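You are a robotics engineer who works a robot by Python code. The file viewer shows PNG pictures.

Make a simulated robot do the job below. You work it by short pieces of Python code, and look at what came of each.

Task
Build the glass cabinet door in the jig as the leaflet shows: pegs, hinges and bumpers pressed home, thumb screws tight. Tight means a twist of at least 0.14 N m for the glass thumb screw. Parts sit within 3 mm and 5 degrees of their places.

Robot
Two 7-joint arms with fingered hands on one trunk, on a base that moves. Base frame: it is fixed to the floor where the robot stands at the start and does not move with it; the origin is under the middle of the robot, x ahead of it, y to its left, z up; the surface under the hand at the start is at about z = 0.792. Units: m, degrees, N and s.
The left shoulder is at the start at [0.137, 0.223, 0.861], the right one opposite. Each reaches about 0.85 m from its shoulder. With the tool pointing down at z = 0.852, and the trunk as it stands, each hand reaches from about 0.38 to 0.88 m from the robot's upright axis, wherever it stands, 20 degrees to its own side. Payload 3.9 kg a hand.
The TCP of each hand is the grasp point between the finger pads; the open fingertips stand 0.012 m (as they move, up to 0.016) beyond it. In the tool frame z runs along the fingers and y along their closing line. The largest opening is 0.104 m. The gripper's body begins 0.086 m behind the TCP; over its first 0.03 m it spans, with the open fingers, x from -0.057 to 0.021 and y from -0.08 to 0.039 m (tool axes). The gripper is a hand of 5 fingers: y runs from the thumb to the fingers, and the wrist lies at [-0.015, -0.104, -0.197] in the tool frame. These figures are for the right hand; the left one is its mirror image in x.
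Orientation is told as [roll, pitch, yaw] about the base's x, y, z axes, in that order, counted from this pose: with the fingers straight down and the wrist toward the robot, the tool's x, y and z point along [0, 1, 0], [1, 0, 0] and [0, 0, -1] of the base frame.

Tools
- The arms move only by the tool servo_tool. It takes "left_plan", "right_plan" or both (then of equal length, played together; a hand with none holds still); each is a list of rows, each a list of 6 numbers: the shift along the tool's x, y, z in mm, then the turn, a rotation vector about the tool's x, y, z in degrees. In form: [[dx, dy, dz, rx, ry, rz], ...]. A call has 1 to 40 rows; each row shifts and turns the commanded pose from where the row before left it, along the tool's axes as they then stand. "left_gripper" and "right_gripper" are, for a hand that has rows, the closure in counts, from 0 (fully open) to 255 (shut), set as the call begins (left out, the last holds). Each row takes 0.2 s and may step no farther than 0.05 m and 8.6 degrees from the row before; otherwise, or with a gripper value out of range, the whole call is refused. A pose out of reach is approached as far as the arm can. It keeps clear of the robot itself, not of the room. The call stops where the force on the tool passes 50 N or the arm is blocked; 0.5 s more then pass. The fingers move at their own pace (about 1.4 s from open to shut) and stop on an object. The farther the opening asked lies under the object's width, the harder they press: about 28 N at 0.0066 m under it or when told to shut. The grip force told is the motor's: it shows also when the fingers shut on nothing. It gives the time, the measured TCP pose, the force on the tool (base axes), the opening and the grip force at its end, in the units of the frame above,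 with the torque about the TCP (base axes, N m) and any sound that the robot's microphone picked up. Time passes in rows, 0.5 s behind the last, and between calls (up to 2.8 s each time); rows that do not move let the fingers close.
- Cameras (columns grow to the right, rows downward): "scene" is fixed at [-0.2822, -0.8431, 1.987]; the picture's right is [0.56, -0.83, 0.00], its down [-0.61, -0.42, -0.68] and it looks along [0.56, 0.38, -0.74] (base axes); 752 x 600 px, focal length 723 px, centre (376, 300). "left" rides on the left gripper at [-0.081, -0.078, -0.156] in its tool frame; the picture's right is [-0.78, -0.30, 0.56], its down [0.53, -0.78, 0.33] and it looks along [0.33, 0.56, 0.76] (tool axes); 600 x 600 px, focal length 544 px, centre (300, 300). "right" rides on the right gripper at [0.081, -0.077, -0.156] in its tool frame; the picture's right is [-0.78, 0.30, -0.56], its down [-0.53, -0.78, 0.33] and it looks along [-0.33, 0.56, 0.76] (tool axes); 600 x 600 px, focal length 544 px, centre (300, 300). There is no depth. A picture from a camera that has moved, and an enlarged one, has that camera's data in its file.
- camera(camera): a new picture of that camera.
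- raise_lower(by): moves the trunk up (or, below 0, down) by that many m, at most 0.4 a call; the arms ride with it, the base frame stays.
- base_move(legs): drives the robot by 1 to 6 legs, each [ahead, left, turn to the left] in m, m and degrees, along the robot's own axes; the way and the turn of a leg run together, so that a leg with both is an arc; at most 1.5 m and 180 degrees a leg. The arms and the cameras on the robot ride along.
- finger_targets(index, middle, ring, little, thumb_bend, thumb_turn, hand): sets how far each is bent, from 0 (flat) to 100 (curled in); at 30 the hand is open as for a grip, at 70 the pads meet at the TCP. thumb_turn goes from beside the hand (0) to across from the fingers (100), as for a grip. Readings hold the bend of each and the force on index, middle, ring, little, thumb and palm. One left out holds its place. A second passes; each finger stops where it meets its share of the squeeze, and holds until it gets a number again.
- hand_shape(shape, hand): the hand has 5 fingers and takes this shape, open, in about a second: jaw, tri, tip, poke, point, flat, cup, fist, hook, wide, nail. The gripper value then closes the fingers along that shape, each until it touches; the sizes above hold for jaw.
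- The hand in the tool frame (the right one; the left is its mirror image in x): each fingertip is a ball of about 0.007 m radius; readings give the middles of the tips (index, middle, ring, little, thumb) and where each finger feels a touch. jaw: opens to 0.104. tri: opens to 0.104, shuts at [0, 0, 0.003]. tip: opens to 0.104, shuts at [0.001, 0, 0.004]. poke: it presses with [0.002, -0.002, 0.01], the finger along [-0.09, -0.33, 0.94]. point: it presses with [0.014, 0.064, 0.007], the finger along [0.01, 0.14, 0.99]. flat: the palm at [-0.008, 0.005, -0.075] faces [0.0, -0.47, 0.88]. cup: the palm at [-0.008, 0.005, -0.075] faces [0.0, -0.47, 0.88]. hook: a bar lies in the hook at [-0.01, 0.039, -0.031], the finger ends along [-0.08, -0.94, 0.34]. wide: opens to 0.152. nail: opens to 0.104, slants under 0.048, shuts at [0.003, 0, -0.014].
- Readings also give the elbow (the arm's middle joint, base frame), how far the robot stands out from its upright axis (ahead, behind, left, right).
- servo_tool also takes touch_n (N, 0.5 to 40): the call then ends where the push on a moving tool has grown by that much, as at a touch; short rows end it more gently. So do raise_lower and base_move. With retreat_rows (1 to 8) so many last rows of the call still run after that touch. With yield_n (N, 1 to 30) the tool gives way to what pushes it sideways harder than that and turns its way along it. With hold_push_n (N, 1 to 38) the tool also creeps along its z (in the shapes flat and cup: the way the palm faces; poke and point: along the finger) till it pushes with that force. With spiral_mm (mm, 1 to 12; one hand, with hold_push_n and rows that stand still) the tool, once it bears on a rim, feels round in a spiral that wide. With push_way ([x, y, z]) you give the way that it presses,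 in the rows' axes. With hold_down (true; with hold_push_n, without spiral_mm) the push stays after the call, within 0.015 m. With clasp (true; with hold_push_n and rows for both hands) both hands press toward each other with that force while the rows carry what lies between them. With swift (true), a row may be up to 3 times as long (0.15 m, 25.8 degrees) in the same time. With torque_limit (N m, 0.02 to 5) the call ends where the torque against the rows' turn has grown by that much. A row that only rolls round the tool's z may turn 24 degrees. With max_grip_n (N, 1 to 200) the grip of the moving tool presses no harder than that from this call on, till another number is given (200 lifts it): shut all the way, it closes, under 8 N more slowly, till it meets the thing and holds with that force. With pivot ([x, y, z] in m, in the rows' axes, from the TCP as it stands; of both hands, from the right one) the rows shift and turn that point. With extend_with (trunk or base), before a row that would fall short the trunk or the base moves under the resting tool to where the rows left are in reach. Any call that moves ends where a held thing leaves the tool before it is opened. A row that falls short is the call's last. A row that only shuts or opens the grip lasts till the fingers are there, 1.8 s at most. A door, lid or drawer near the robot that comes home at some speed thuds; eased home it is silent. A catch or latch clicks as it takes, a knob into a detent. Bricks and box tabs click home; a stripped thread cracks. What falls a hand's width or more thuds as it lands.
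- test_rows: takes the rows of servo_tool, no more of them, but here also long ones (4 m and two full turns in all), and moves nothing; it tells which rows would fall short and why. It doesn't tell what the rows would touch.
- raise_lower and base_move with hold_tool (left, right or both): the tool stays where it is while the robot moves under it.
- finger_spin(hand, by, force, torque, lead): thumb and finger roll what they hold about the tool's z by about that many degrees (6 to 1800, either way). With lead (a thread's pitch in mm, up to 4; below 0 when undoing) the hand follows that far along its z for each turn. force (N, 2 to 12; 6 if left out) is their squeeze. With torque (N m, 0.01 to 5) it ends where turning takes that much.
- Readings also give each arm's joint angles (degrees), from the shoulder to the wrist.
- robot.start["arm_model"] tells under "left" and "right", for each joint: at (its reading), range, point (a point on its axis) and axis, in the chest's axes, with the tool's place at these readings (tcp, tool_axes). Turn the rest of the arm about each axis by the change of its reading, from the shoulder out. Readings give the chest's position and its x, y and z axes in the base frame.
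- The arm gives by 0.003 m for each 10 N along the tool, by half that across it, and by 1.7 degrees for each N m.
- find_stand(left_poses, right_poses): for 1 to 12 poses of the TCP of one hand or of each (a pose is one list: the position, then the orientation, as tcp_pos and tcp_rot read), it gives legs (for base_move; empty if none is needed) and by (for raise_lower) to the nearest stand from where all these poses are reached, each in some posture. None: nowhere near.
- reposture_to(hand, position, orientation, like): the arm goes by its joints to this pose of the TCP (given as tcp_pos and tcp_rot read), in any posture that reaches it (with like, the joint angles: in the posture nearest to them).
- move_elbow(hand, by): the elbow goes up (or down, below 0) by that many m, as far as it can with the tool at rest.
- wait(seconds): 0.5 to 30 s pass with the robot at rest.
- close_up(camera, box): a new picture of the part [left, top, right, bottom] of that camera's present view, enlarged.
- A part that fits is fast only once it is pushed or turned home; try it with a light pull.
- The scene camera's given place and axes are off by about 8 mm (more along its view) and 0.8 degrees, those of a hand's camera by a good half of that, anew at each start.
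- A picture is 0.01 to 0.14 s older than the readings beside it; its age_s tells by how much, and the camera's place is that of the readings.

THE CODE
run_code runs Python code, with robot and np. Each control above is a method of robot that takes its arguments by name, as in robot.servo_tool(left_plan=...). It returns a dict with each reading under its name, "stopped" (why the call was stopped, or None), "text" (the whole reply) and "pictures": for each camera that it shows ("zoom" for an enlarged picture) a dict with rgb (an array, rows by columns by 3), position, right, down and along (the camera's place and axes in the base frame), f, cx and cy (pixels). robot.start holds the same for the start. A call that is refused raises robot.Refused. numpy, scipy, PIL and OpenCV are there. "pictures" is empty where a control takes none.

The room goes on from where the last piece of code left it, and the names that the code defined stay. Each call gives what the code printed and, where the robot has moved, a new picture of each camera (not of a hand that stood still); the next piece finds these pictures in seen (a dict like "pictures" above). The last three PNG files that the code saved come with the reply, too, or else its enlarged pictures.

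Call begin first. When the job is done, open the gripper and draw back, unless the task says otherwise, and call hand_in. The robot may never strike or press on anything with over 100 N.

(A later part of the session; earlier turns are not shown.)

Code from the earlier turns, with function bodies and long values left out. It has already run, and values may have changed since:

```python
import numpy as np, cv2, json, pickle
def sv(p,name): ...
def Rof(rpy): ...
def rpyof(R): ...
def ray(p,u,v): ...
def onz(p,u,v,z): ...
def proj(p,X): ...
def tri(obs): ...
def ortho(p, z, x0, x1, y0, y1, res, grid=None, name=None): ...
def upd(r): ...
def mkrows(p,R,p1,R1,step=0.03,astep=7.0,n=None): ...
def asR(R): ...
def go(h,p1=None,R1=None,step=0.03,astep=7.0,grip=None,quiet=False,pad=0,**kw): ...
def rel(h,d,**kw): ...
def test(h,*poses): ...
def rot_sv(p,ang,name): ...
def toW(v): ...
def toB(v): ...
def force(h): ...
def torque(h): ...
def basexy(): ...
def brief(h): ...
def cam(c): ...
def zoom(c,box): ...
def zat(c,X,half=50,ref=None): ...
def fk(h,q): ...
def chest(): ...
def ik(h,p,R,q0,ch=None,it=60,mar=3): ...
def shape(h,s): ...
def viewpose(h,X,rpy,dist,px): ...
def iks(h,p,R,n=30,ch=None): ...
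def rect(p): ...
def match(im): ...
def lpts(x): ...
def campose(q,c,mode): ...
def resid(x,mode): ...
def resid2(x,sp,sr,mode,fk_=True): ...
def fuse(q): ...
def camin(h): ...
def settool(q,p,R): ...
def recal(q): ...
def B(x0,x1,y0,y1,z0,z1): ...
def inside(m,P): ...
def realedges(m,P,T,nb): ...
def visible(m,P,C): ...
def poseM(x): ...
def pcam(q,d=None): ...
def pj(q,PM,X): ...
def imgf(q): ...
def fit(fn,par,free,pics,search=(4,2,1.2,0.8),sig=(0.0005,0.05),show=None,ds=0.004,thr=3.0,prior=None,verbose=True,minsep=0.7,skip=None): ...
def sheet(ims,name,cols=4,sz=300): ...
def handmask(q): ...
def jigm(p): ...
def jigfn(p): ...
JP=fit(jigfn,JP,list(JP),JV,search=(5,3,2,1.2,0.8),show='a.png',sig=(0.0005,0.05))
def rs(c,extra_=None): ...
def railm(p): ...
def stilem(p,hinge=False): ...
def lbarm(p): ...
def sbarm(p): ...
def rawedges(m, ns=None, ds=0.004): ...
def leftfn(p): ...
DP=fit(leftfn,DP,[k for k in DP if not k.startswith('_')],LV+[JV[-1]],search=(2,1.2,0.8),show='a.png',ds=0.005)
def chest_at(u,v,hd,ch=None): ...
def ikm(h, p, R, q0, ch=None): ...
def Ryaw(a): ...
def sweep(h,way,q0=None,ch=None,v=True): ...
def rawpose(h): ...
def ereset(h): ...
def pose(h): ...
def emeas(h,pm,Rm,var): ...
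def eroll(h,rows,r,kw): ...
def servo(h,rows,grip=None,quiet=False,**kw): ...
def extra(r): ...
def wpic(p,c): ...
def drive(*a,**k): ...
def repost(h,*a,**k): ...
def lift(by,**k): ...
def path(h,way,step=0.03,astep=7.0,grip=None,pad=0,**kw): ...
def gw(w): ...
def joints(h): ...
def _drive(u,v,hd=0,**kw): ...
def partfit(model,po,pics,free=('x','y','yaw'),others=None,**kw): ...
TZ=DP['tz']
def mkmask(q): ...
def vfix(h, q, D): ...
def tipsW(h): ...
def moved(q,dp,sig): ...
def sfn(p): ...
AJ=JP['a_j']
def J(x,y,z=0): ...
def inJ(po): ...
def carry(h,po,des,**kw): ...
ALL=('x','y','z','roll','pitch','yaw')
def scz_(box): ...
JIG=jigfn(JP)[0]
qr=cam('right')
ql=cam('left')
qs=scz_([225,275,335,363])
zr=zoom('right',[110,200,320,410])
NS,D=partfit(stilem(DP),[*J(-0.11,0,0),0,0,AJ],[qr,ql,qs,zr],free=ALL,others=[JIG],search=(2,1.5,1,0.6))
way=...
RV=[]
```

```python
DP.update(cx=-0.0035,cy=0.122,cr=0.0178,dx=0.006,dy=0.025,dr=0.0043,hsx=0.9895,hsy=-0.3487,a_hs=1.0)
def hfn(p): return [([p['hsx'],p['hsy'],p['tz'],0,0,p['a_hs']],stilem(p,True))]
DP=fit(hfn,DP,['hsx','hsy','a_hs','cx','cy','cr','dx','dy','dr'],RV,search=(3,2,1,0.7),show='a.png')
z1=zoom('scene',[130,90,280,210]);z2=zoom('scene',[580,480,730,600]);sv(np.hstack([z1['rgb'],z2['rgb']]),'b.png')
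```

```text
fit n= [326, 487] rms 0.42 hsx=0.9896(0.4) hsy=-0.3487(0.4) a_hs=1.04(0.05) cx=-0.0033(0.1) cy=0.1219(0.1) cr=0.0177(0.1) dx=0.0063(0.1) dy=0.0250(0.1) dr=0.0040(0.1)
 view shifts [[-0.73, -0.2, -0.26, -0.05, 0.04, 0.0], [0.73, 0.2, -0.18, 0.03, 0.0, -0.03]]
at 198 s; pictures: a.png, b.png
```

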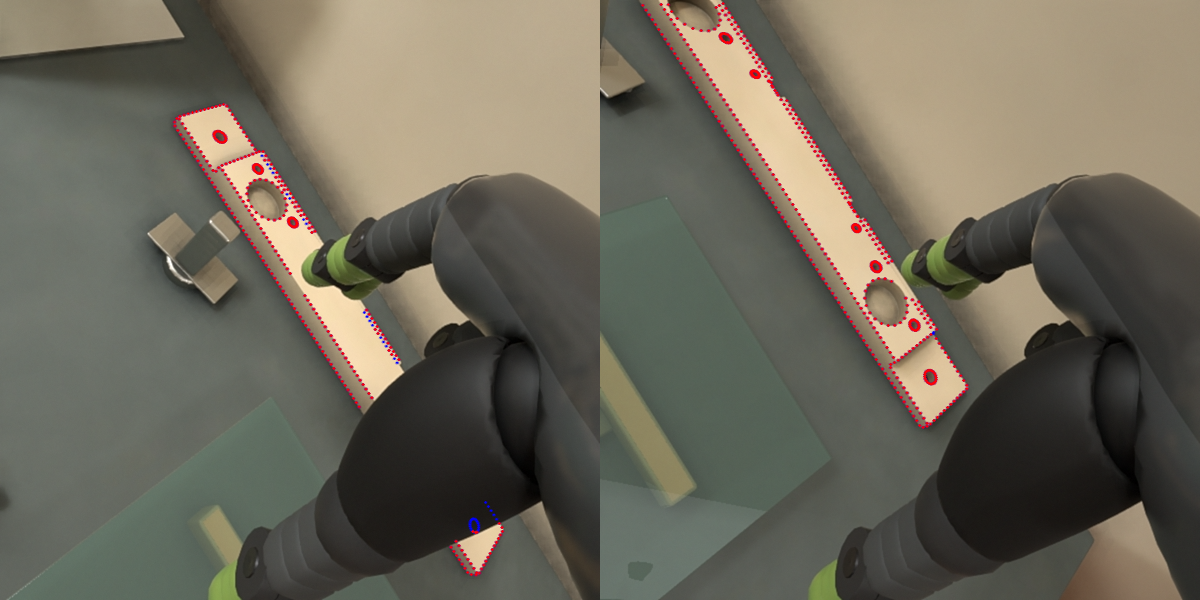

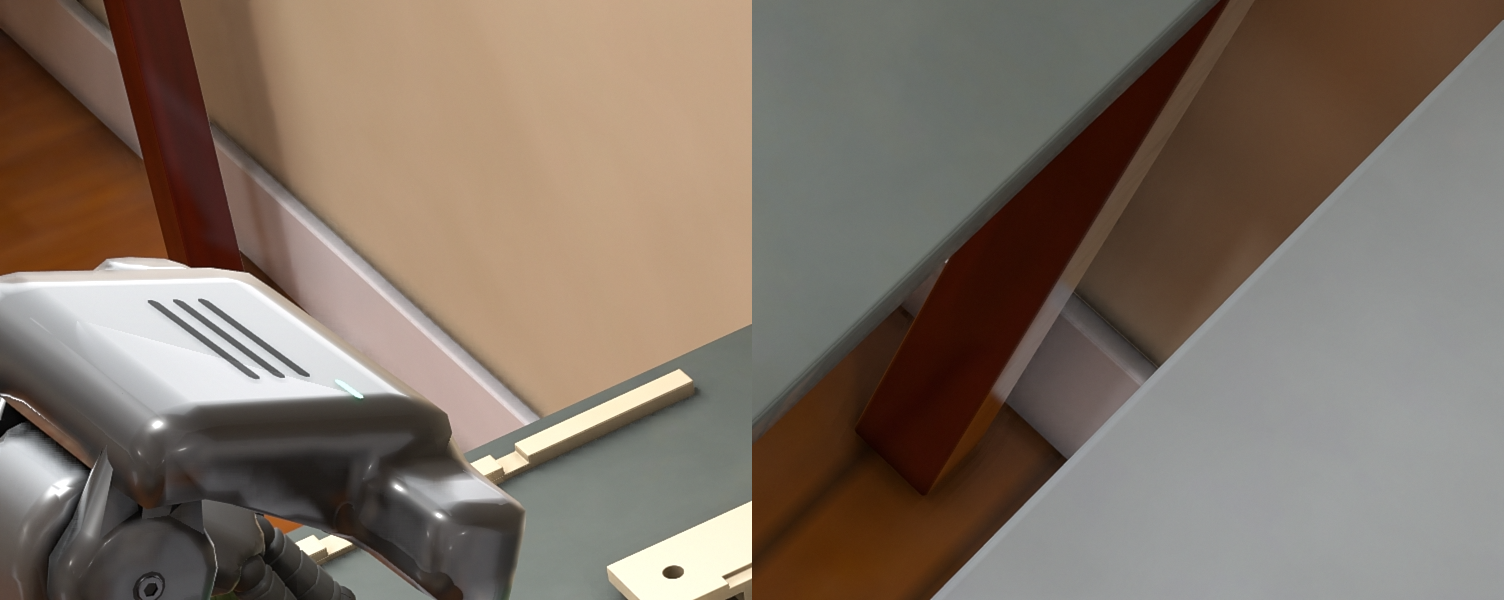

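```python
print(onz(z1,140,157,0),onz(z1,300,303,0),onz(z2,1063-752,458,0),onz(z2,1005-752,402,0))
q=RV[1];print(onz(q,230,135,0.7816),onz(q,380,360,0.7816))
way=[([0.93,-0.3487,0.88],[0,0,1]),([0.9896,-0.3487,0.85],[0,0,1])]
test('right',*way)
```

```text
[1.08743968 2.11869328 0.        ] [1.08669531 1.8085088  0.        ] [ 1.06083427 -0.73799349 -0.        ] [ 1.06218626 -0.69763355  0.        ]
[ 1.04571999 -0.33396267  0.7816    ] [ 1.05229803 -0.55087029  0.7816    ]
test 6 every row is in reach
right fingertips at the last pose, as now bent (base frame): [[0.909, -0.612, 0.846], [0.909, -0.63, 0.846], [0.842, -0.629, 0.905], [0.838, -0.639, 0.912], [0.797, -0.591, 0.848]]
at 198 s; pictures: scene
```

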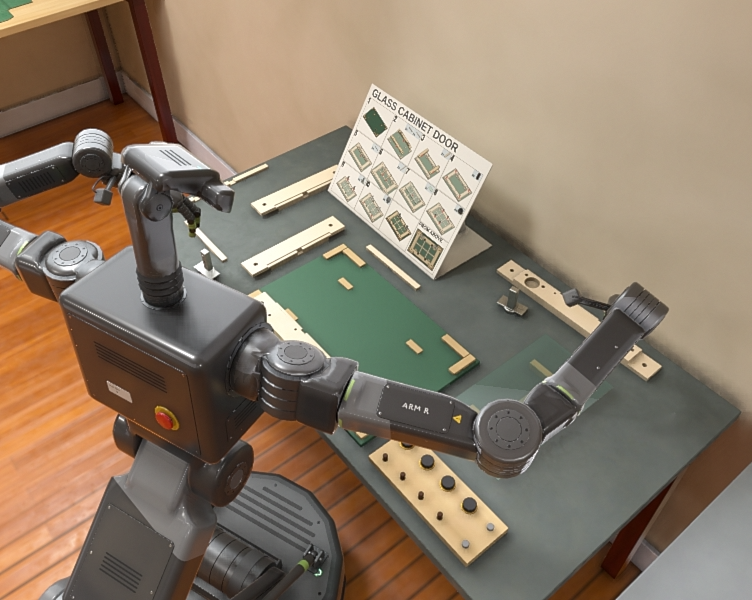

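```python
path('right',[([0.90,-0.37,0.92],[0,0,8]),([0.96,-0.3487,0.86],[0,0,1.04])],grip=gw(0.066),pad=2)
r=go('right',[0.9896,-0.3487,0.83],[0,0,1.04],step=0.01,touch_n=4,pad=1)
q=cam('right')
po,D=partfit(stilem(DP,True),[DP['hsx'],DP['hsy'],TZ,0,0,DP['a_hs']],[q],free=(),sig=(0.002,0.08),show='a.png');vfix('right',q,D[0]);print(brief('right'))
```

```text
R p=[0.9605, -0.3474, 0.86] rot=[-0.1, 0.1, 1.3] F=[0.2, 0.4, -0.3] T=[-0.01, 0.02, -0.03] w=0.0657 g=0.1 ff=[0.0, 0.0, 0.0, 0.0, 0.0, 0.0]  
R p=[0.9895, -0.3495, 0.8296] rot=[0.0, -0.0, 1.0] F=[-0.3, 0.0, -0.4] T=[0.01, 0.0, 0.02] w=0.0657 g=0.0 ff=[0.1, 0.0, 0.0, 0.0, 0.0, 0.1]  
fit n= [208] rms 0.44 
 view shifts [[-0.68, -0.09, -0.57, -0.05, -0.06, 0.02]]
R p=[0.9887, -0.3497, 0.828] rot=[0.0, -0.1, 0.9] F=[-0.3, 0.0, -0.4] T=[0.01, 0.0, 0.02] w=0.0657 g=0.0 ff=[0.1, 0.0, 0.0, 0.0, 0.0, 0.1]
at 203 s; pictures: scene, right, a.png
```

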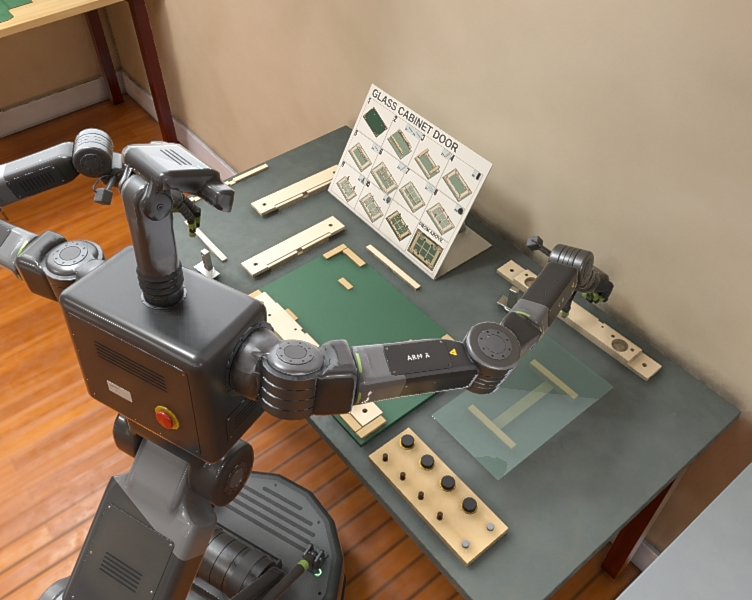

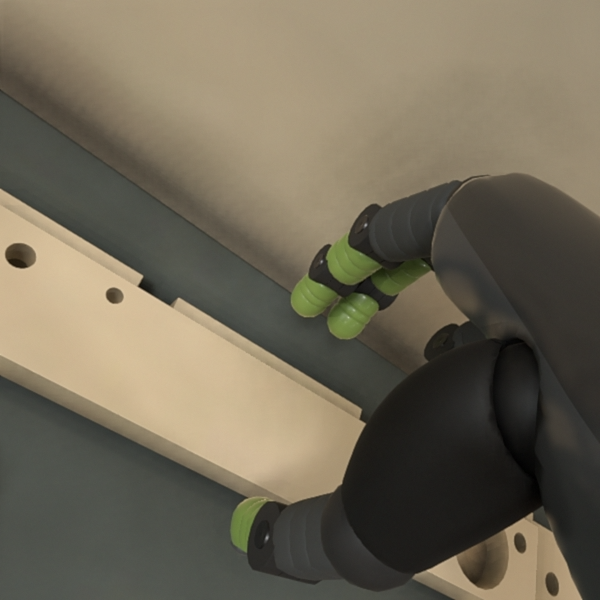

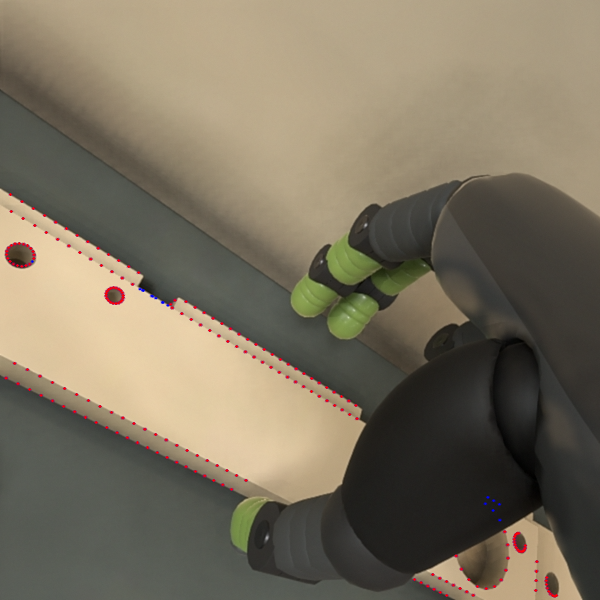

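```python
r=go('right',[0.9896,-0.3487,0.7940],[0,0,1.04],step=0.008,touch_n=4,pad=1)
if not r['stopped']:
    servo('right',[[0]*6]*5,255,max_grip_n=24)
    rel('right',[0,0,0.02],step=0.008,pad=1)
    rel('right',[-0.005,0,0.085],step=0.02,pad=2)
    q=cam('right');p,R=pose('right')
    po,D=partfit(stilem(DP,True),[p[0],p[1],p[2]-0.0124,0,0,1.04],[q],free=ALL,sig=(1e-5,1e-3),show='a.png');print(np.array(po[:3])-q['T'][0],rpyof(q['T'][1]))
```

```text
R p=[0.9898, -0.3484, 0.7943] rot=[0.0, -0.0, 1.0] F=[0.4, -0.3, 0.3] T=[-0.02, -0.02, 0.01] w=0.0657 g=0.1 ff=[0.0, 0.0, 0.1, 0.1, 0.0, 0.0]  
R p=[0.9899, -0.3483, 0.7945] rot=[0.1, -0.0, 1.0] F=[0.5, 0.5, -0.3] T=[-0.02, 0.03, 0.04] w=0.0408 g=23.8 ff=[11.7, 11.5, 0.1, 0.0, 22.8, 0.1]  
R p=[0.9901, -0.3481, 0.8145] rot=[0.0, 0.0, 1.0] F=[-0.5, -0.2, -2.3] T=[-0.0, -0.03, -0.01] w=0.0406 g=24.0 ff=[11.8, 11.2, 0.0, 0.0, 22.9, 0.0]  
R p=[0.985, -0.3488, 0.9004] rot=[0.0, 0.1, 1.0] F=[0.8, -0.9, -2.3] T=[0.02, 0.01, -0.02] w=0.0404 g=24.0 ff=[11.6, 11.2, 0.0, 0.0, 22.9, 0.0]  
fit n= [149] rms 0.29 x=0.9837(0.1) y=-0.3493(0.1) z=0.8884(0.1) roll=0.77(0.11) pitch=0.68(0.23) yaw=0.59(0.06)
 view shifts [[0.0, 0.0, -0.0, -0.0, -0.0, 0.0]]
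[-0.00170949  0.00021155 -0.01320779] [0.05154284 0.18514371 0.96430057]
at 210 s; pictures: scene, right, a.png
```

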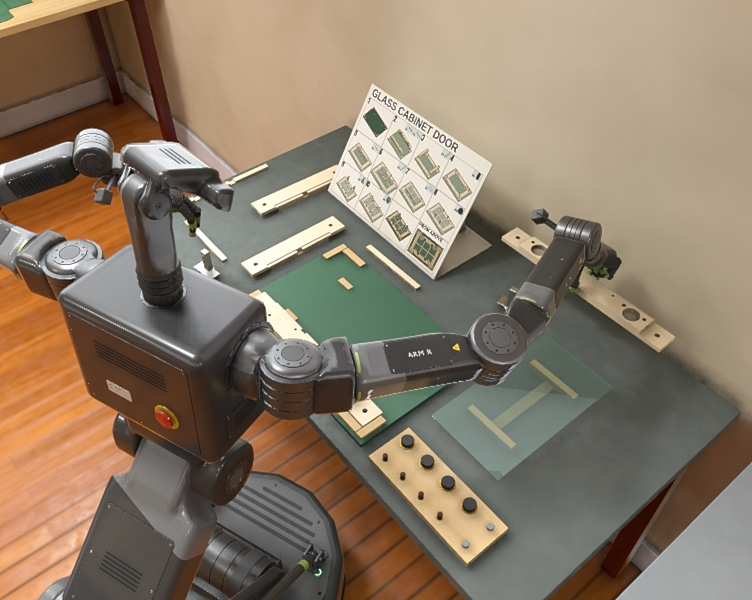

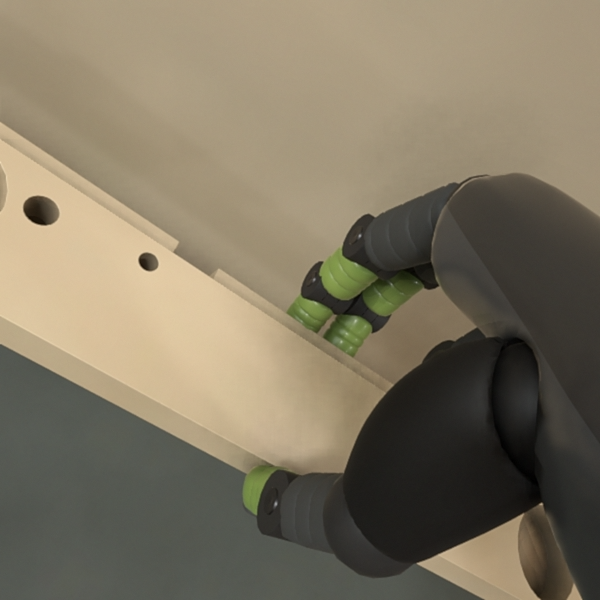

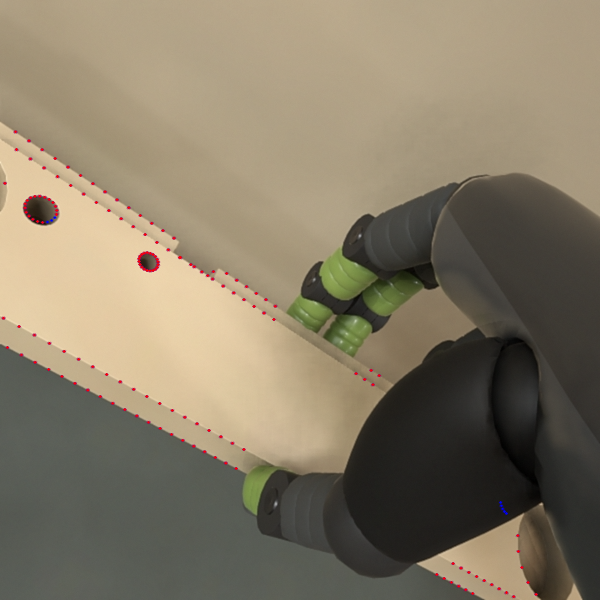

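```python
way=[([0.78,-0.348,0.905],[0,0,1]),([0.72,-0.34,0.905],[0,0,40]),([0.66,-0.32,0.905],[0,0,90]),([0.64,-0.29,0.90],[0,0,130]),([0.64,-0.23,0.89],[0,0,160]),(J(0.11,0,0.075),[0,0,180+AJ])]
t=test('right',*way)
if 'every row' in t['text']: path('right',way,step=0.025,astep=5,pad=2);joints('right')
```

```text
test 30 every row is in reach
right fingertips at the last pose, as now bent (base frame): [[0.611, -0.258, 0.864], [0.616, -0.242, 0.864], [0.653, -0.236, 0.933], [0.657, -0.224, 0.938], [0.67, -0.267, 0.865]]
R p=[0.6867, -0.0714, 0.8677] rot=[0.2, 0.1, 179.4] F=[0.0, -0.8, -2.8] T=[-0.01, -0.01, -0.04] w=0.0384 g=24.1 ff=[12.1, 10.7, 0.0, 0.1, 22.8, 0.1]  
right [88.0, 25.1, -82.1, 64.1, 114.5, -108.6, -114.6] elbow [ 0.616 -0.309  1.064]
at 221 s; pictures: scene, right
```

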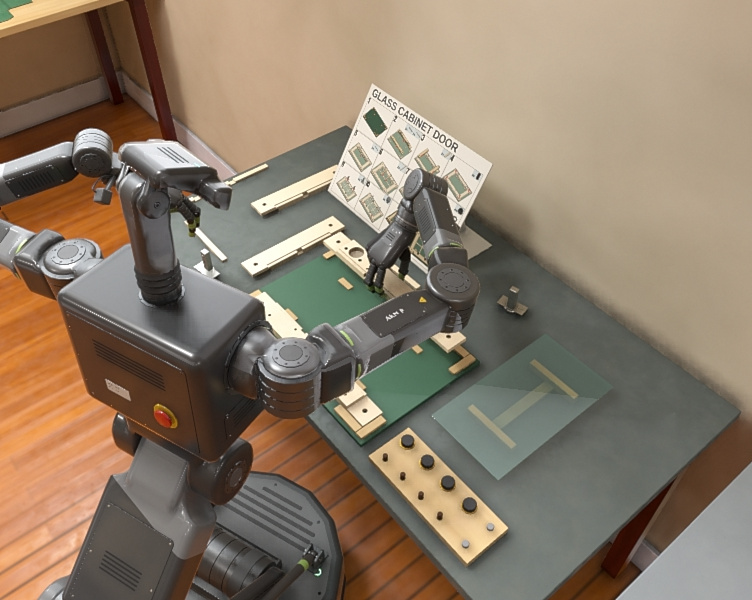

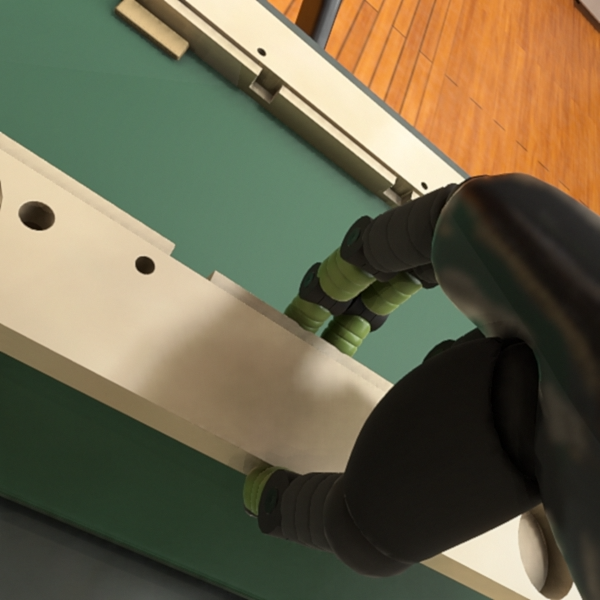

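```python
CAMT={h:camin(h) for h in('left','right')}
p=viewpose('left',J(0.11,0.17,0.01),[0,0,-60],0.33,(420,230));print(p)
go('left',p,[0,0,-60],pad=1);joints('left')
go('right',J(0.11,0,0.0132+0.015),[0,0,180+AJ],step=0.015,pad=2)
NSm=([*J(-0.1101,0.0002,0),0,0,AJ],stilem(DP))
def look2(des,model,boxes,others,search=(3,2,1.2,0.7),show='a.png',free=ALL):
    pics=[cam('right'),cam('left')]+[scz_(b) if c=='scene' else zoom(c,b) for c,b in boxes]
    po,D=partfit(model,des,pics,free=free,others=others,show=show,search=search);print(inJ(po));return po
bx=[('scene',[305,220,405,300]),('scene',[405,310,485,374])]
po=look2([*J(0.111,0,0.015),0,0,180+AJ],stilem(DP,True),bx,[JIG,NSm],search=(4,3,2,1.2,0.7))
```

```text
[0.68283706 0.21936359 0.910174  ]
L p=[0.6838, 0.2196, 0.9091] rot=[0.1, -0.1, -60.0] F=[0.9, -1.1, -0.3] T=[-0.01, -0.01, -0.03] w=0.0671 g=0.0 ff=[0.0, 0.1, 0.0, 0.0, 0.0, 0.0]  
left [88.2, 32.8, -74.7, 68.7, 106.9, -72.1, -48.8] elbow [0.345 0.369 1.069]
R p=[0.6882, -0.0716, 0.8213] rot=[-0.0, -0.1, 179.4] F=[0.7, -0.6, -2.1] T=[-0.02, 0.03, 0.01] w=0.0384 g=23.7 ff=[12.2, 11.3, 0.1, 0.0, 23.5, 0.0]  
fit n= [340, 393, 378, 187] rms 0.56 x=0.6888(0.1) y=-0.0708(0.1) z=0.8068(0.1) roll=0.14(0.03) pitch=-0.62(0.10) yaw=179.12(0.02)
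 view shifts [[-0.14, 0.53, 0.25, -0.07, 0.06, -0.02], [0.12, -0.32, -0.14, 0.02, 0.01, -0.05], [1.52, 2.21, -2.66, 0.01, -0.01, -0.0]]
[110.94   1.77  13.19   0.14  -0.62 179.64]
at 225 s; pictures: scene, right, left, a.png
```

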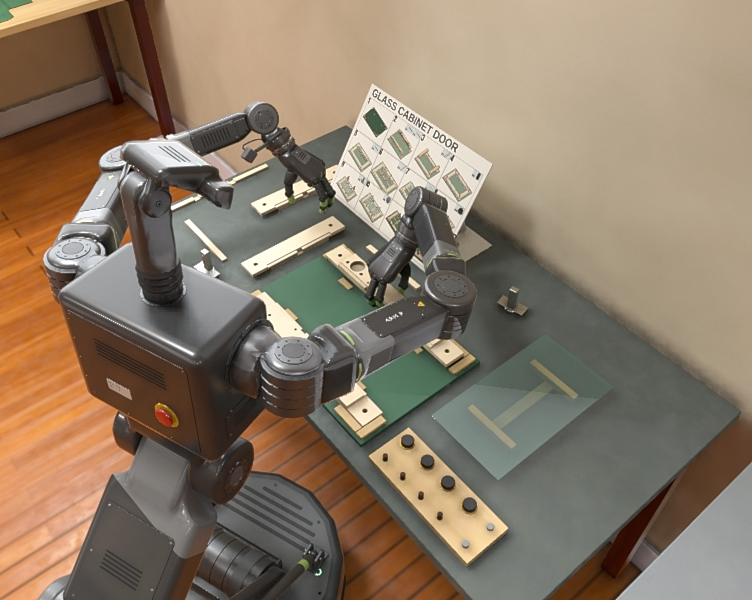

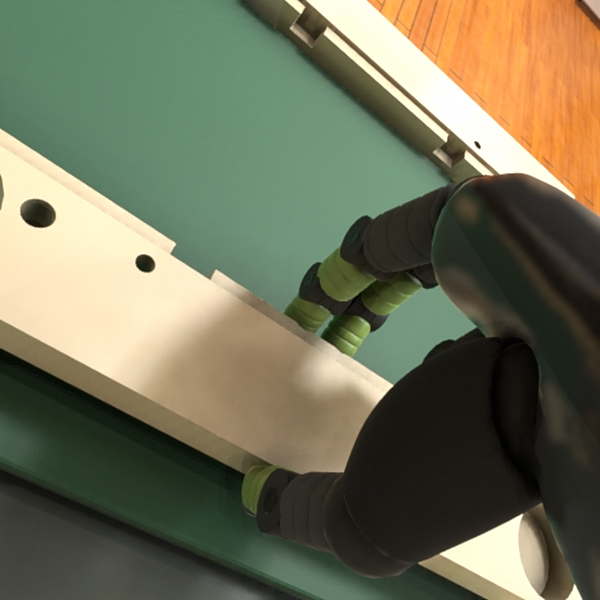

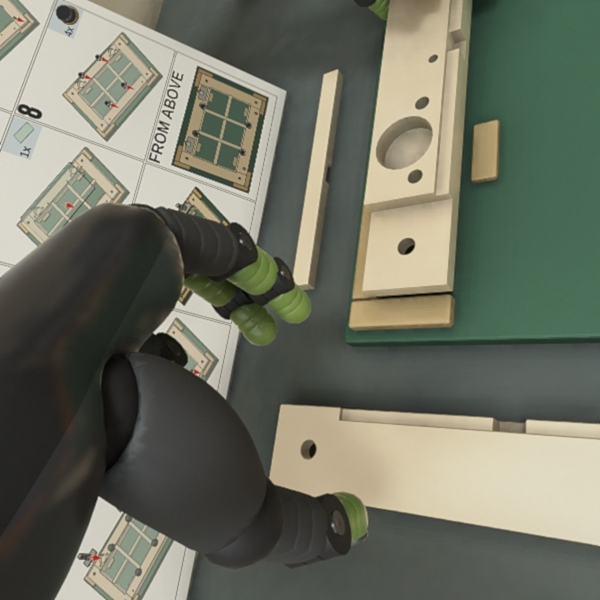

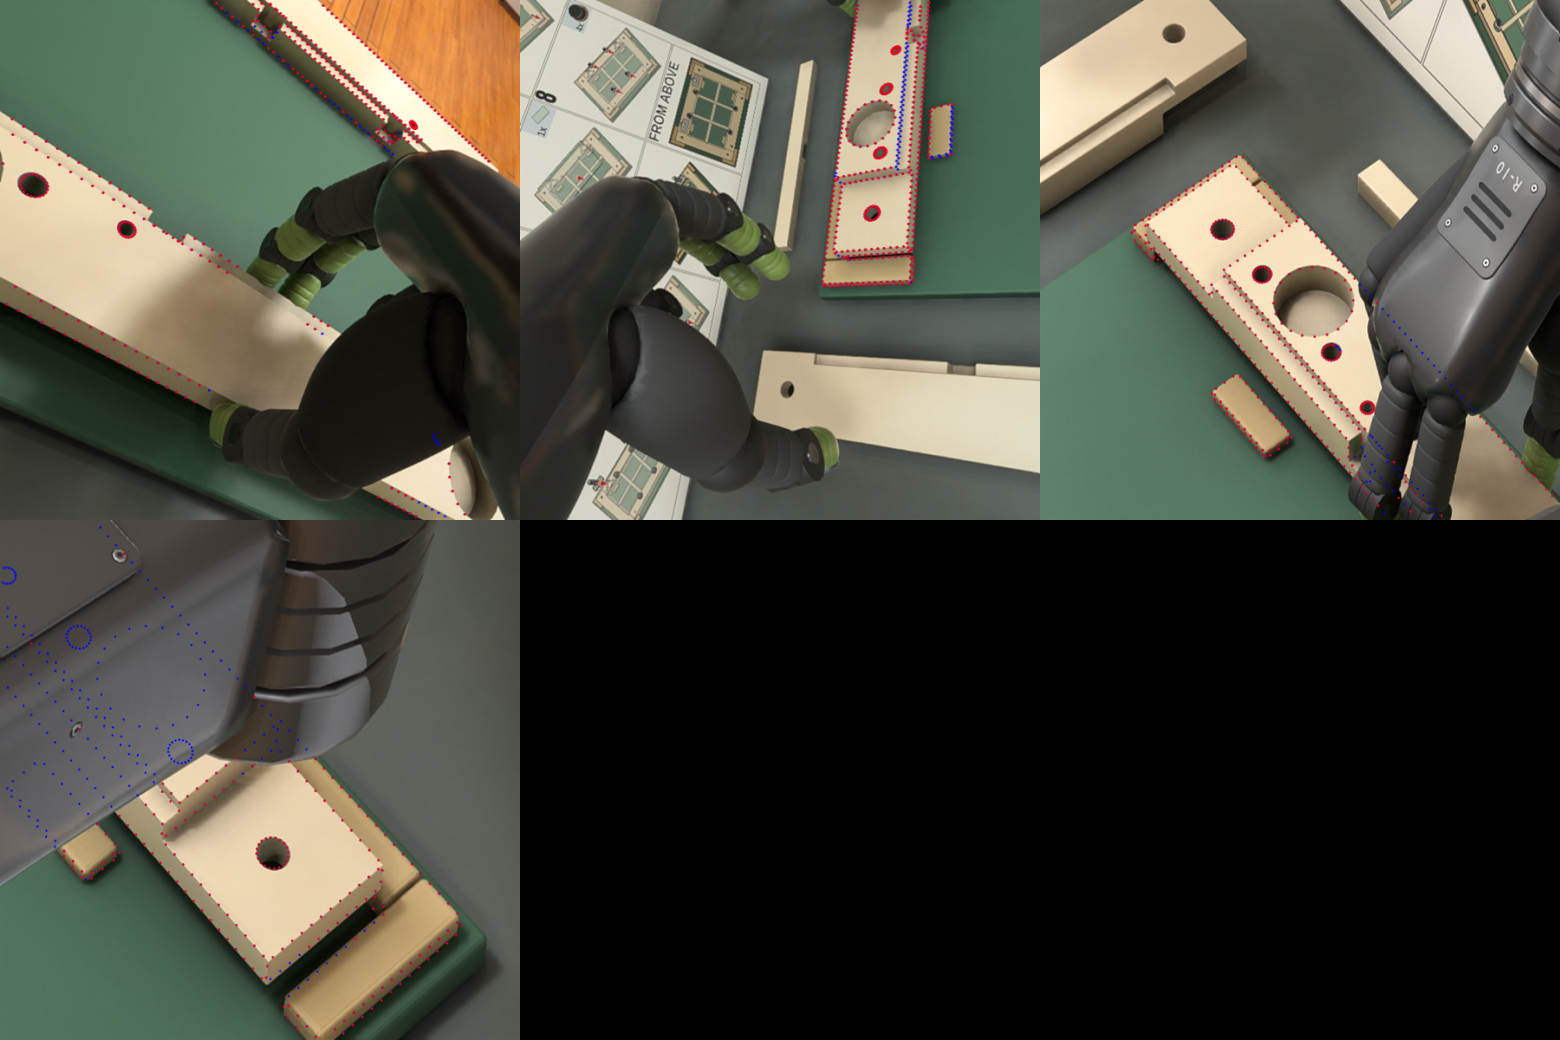

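```python
des=[*J(0.11,0,0.0085),0,0,180+AJ]
carry('right',po,des,step=0.003,pad=2)
bx=[('scene',[305,220,405,300]),('scene',[415,320,485,376]),('left',[330,110,550,330])]
po=look2(des,stilem(DP,True),bx,[JIG,NSm],search=(2,1.5,1,0.6))
```

```text
R p=[0.6877, -0.0736, 0.8168] rot=[-0.2, 0.4, 179.8] F=[0.4, -0.5, -2.9] T=[0.02, 0.01, 0.01] w=0.0384 g=24.1 ff=[12.2, 11.5, 0.0, 0.1, 23.5, 0.1]  
fit n= [324, 400, 365, 201, 322] rms 0.52 x=0.6880(0.1) y=-0.0733(0.1) z=0.8022(0.1) roll=-0.59(0.03) pitch=-0.30(0.08) yaw=179.73(0.02)
 view shifts [[-0.25, 0.18, 0.63, -0.09, 0.0, 0.04], [0.41, -0.65, -0.48, 0.03, -0.01, -0.06], [1.59, 1.39, -2.06, 0.02, 0.0, -0.0]]
[ 110.12   -0.77    8.58   -0.59   -0.3  -179.75]
at 226 s; pictures: scene, right, a.png
```

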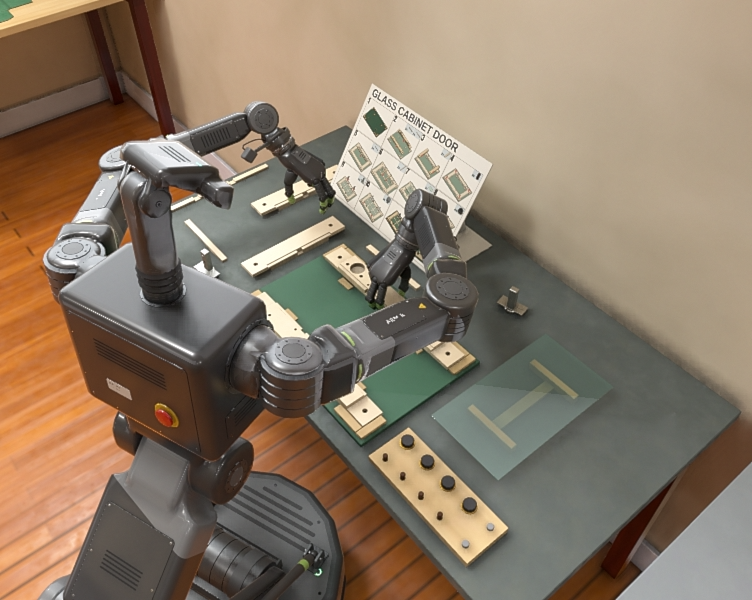

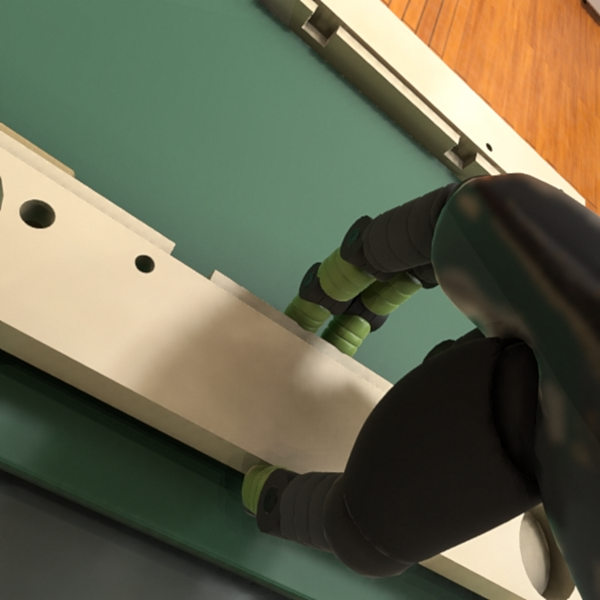

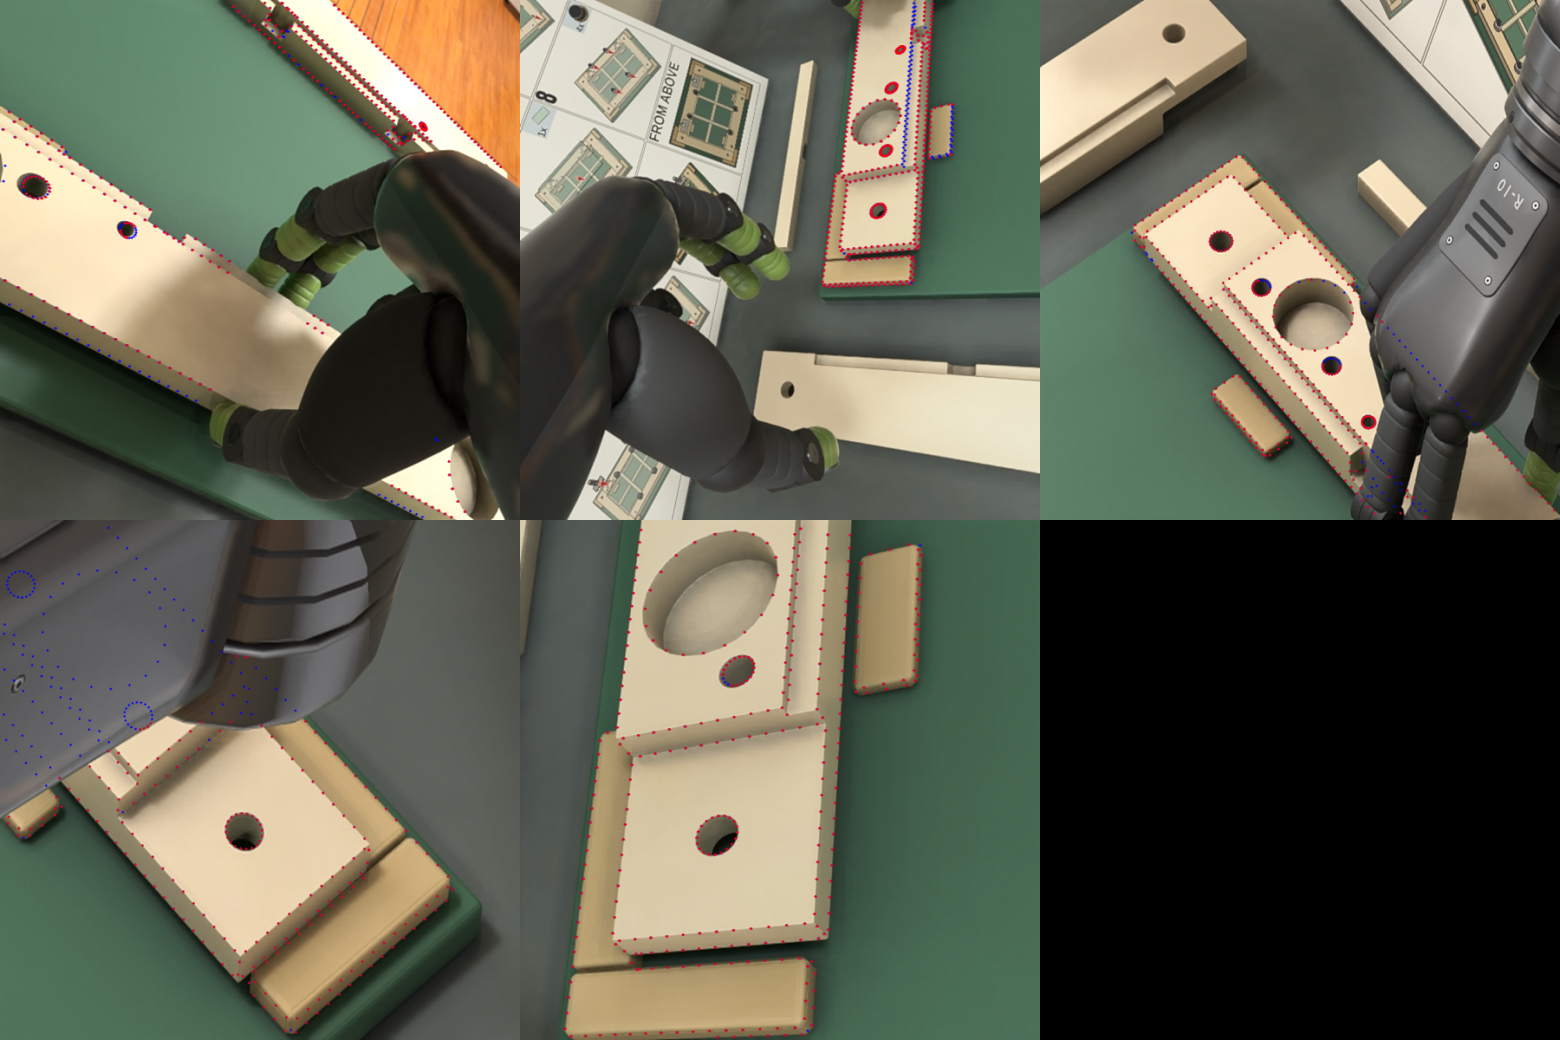

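```python
carry('right',po,[*J(0.11,0,0.0082),-0.25,-0.2,180+AJ+0.05],step=0.003,pad=2)
po=look2([*J(0.11,0,0.0082),-0.25,-0.2,180+AJ+0.05],stilem(DP,True),bx,[JIG,NSm],search=(1.5,1,0.6),show=None)
e=inJ(po)
if abs(e[0]-110)<0.5 and abs(e[1])<0.5 and abs(abs(e[5])-180)<0.15:
    z0=pose('right')[0][2]
    rel('right',[0,0,-0.012],step=0.0012,touch_n=6,pad=2)
    po=look2([*J(0.11,0,e[2]*1e-3+pose('right')[0][2]-z0),0,0,180+AJ],stilem(DP,True),bx,[JIG,NSm],search=(2,1.5,1,0.6))
```

```text
R p=[0.6878, -0.0729, 0.8167] rot=[0.1, 0.5, 179.6] F=[-0.1, 0.3, -1.7] T=[0.01, 0.01, -0.03] w=0.0384 g=23.8 ff=[12.2, 11.3, 0.0, 0.1, 23.5, 0.0]  
fit n= [324, 398, 364, 199, 324] rms 0.51 x=0.6874(0.1) y=-0.0730(0.1) z=0.8023(0.1) roll=-0.22(0.03) pitch=0.02(0.08) yaw=179.72(0.02)
 view shifts [[0.22, 0.77, 0.54, -0.08, -0.03, 0.02], [0.37, -0.58, -0.5, 0.03, -0.02, -0.05], [1.63, 1.3, -1.99, 0.02, 0.01, 0.0]]
[ 109.57   -0.4     8.74   -0.22    0.02 -179.76]
at 227 s; pictures: scene, 258_zoom.png, 259_zoom.png, 260_zoom.png
```

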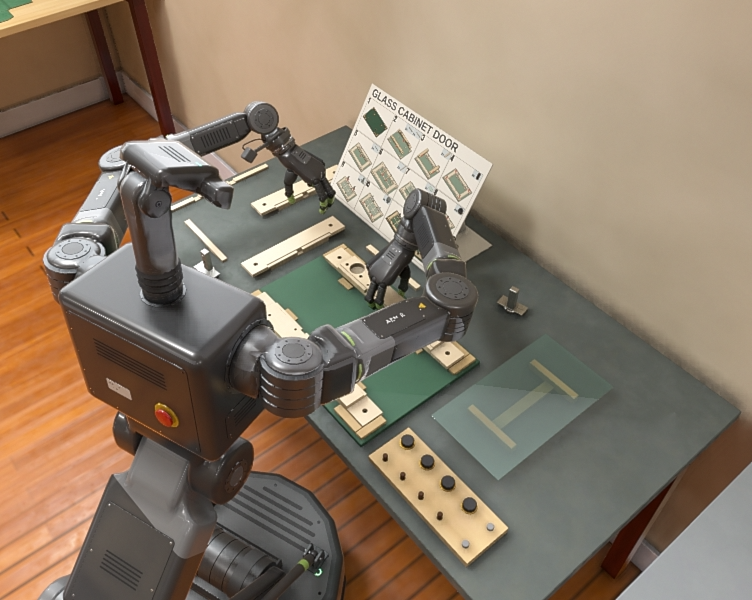

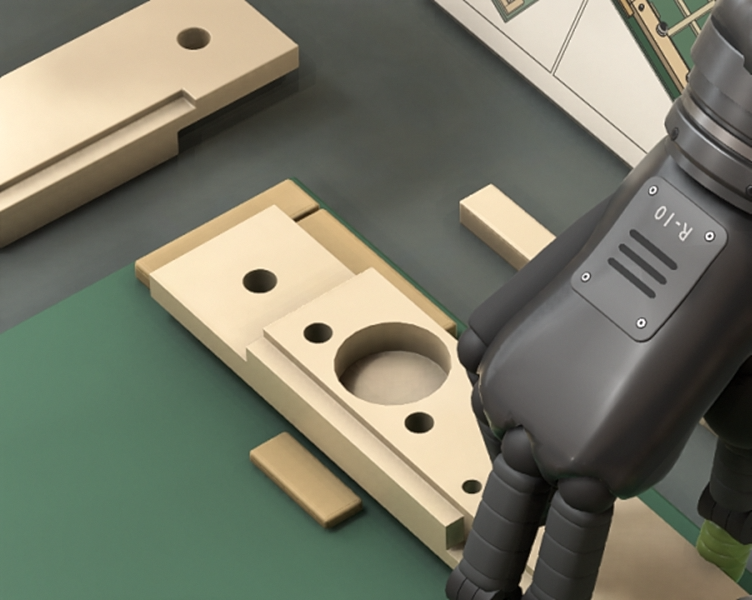

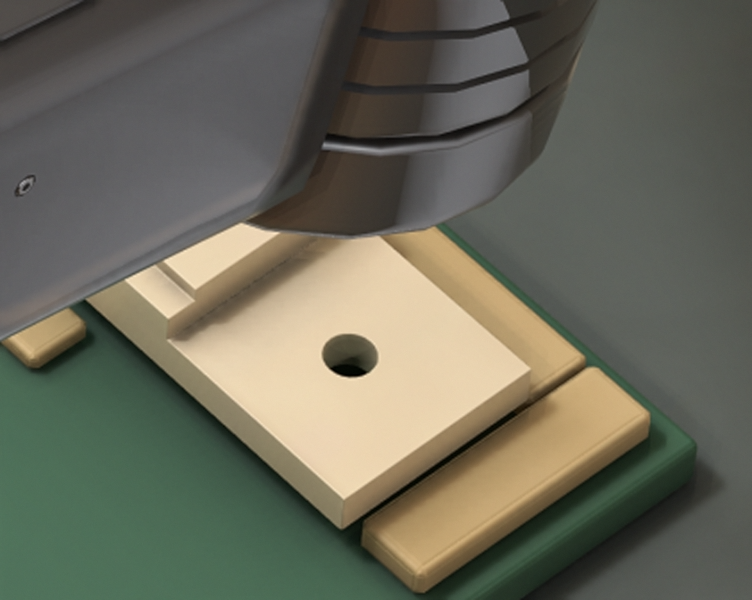

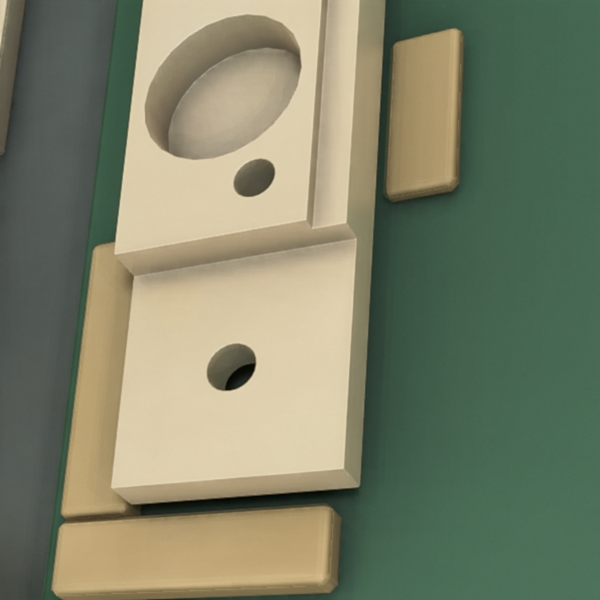

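```python
carry('right',po,[*J(0.1100,0,0.008),-0.2,0,180+AJ-0.05],step=0.003,pad=2)
po=look2([*J(0.11,0,0.008),-0.2,0,180+AJ],stilem(DP,True),bx,[JIG,NSm],search=(1.5,1,0.6),show=None)
e=inJ(po)
if abs(e[0]-110)<0.6 and abs(e[1])<0.6 and abs(abs(e[5])-180)<0.2:
    z0=pose('right')[0][2]
    rel('right',[0,0,-0.012],step=0.0012,touch_n=6,pad=2)
    po=look2([*J(0.11,0,e[2]*1e-3+pose('right')[0][2]-z0),0,0,180+AJ],stilem(DP,True),bx,[JIG,NSm],search=(2,1.5,1,0.6))
```

```text
R p=[0.6881, -0.0723, 0.816] rot=[0.1, 0.4, 179.3] F=[-0.0, -0.2, -2.1] T=[0.02, -0.0, -0.01] w=0.0384 g=23.6 ff=[12.2, 11.4, 0.0, 0.1, 23.5, 0.0]  
fit n= [328, 398, 359, 194, 323] rms 0.51 x=0.6883(0.1) y=-0.0721(0.1) z=0.8016(0.1) roll=-0.06(0.03) pitch=-0.07(0.08) yaw=179.26(0.02)
 view shifts [[0.98, -0.31, 0.93, -0.06, 0.02, 0.06], [0.39, -0.46, -0.56, 0.03, -0.02, -0.06], [1.55, 1.49, -2.08, 0.02, 0.0, -0.0]]
[110.4    0.48   7.97  -0.06  -0.07 179.78]
at 228 s; pictures: scene, 265_zoom.png, 266_zoom.png, 267_zoom.png
```

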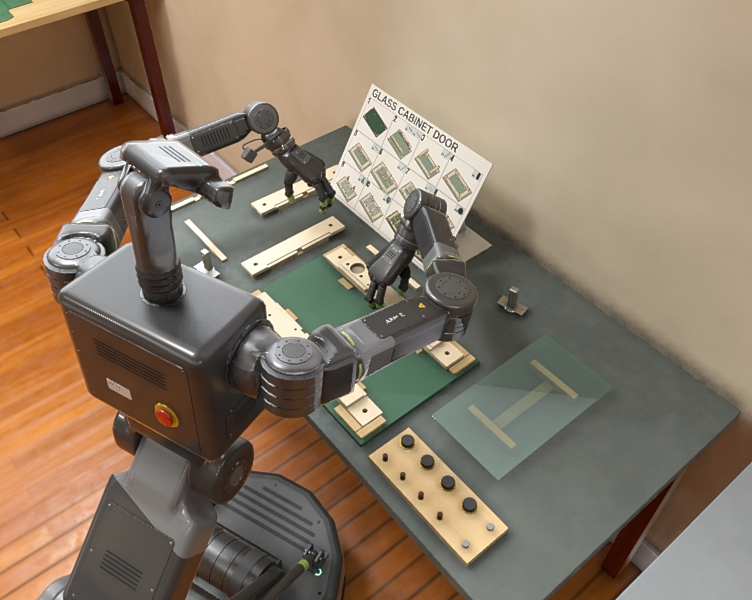

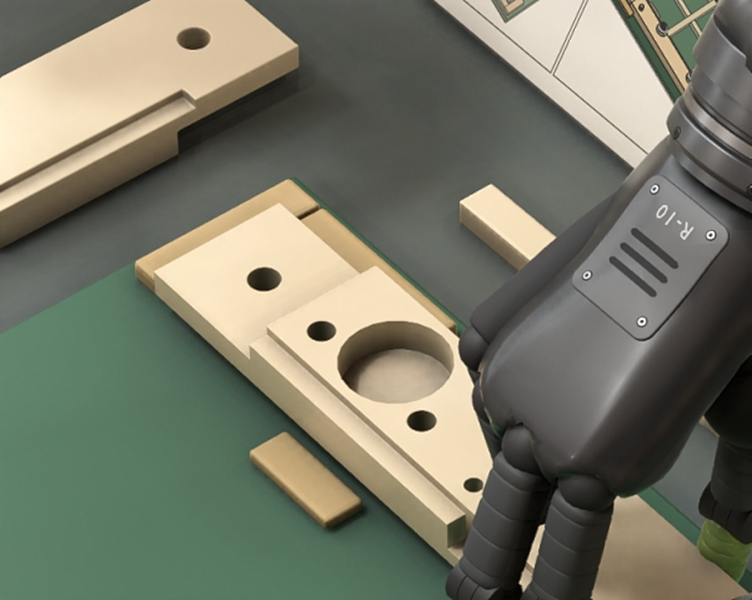

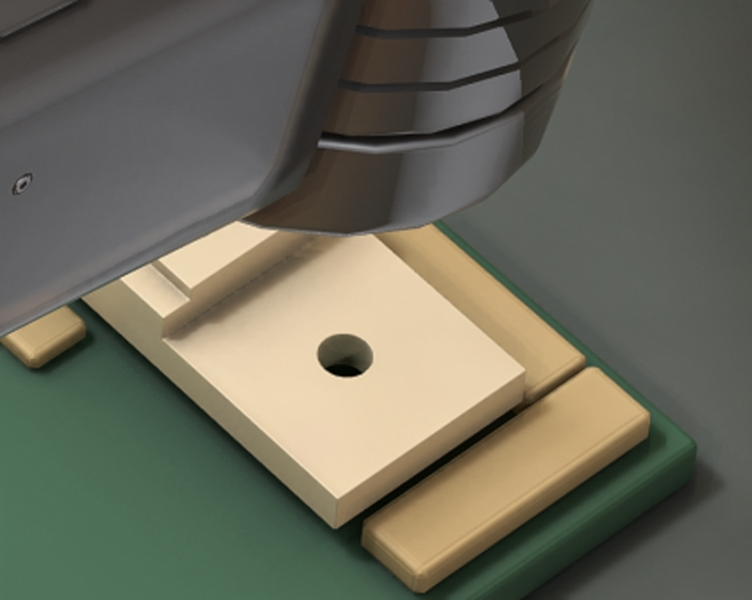

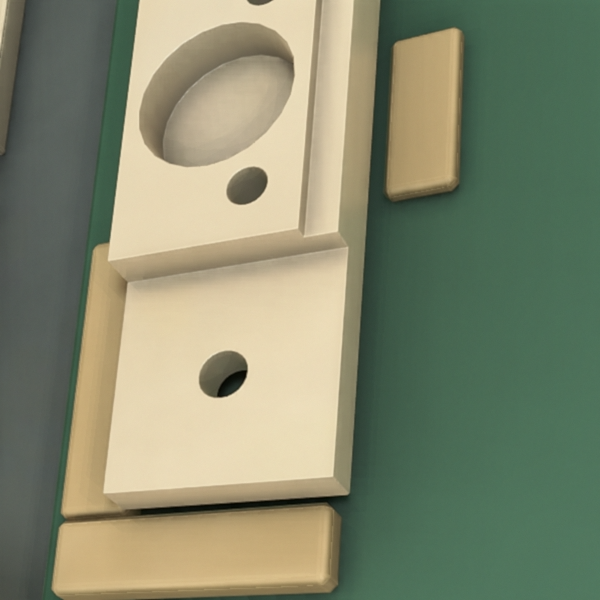

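```python
carry('right',po,[*J(0.1101,0.0001,0.007),-0.06,-0.07,180+AJ-0.07],step=0.003,pad=1)
z0=pose('right')[0][2]
rel('right',[0,0,-0.011],step=0.0012,touch_n=6,pad=2)
po=look2([*J(0.11,0,max(0,0.007+pose('right')[0][2]-z0)),0,0,180+AJ],stilem(DP,True),bx,[JIG,NSm],search=(2,1.5,1,0.6))
```

```text
R p=[0.6876, -0.0727, 0.8152] rot=[0.1, 0.4, 179.4] F=[-0.2, 0.3, -1.2] T=[-0.01, 0.01, 0.0] w=0.0384 g=24.2 ff=[12.1, 11.4, 0.0, 0.0, 23.5, 0.0]  
R p=[0.688, -0.0716, 0.8079] rot=[0.1, 0.2, 179.3] F=[0.3, 0.2, -0.7] T=[0.03, 0.05, 0.0] w=0.0384 g=23.4 ff=[12.4, 11.9, 0.0, 0.1, 23.8, 0.0] STOP:stopped in row 11 (right hand): the force on the tool changed by as much as was asked; the commanded pose now lies on the row's line, as far along as the tool got stopped in row 11 (right hand): the force on the tool changed by as much as was asked; the commanded pose now lies on the row's line, as far along as the tool got
fit n= [366, 374, 342, 206, 313] rms 0.52 x=0.6883(0.1) y=-0.0724(0.1) z=0.7932(0.1) roll=0.02(0.03) pitch=-0.36(0.09) yaw=179.37(0.02)
 view shifts [[-0.05, -0.02, -0.27, -0.06, 0.04, 0.06], [0.47, -0.35, -0.52, 0.0, 0.02, 0.02], [1.12, 1.44, -1.84, 0.01, -0.01, -0.01]]
[110.39   0.2   -0.4    0.02  -0.36 179.89]
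at 231 s; pictures: scene, right, a.png
```

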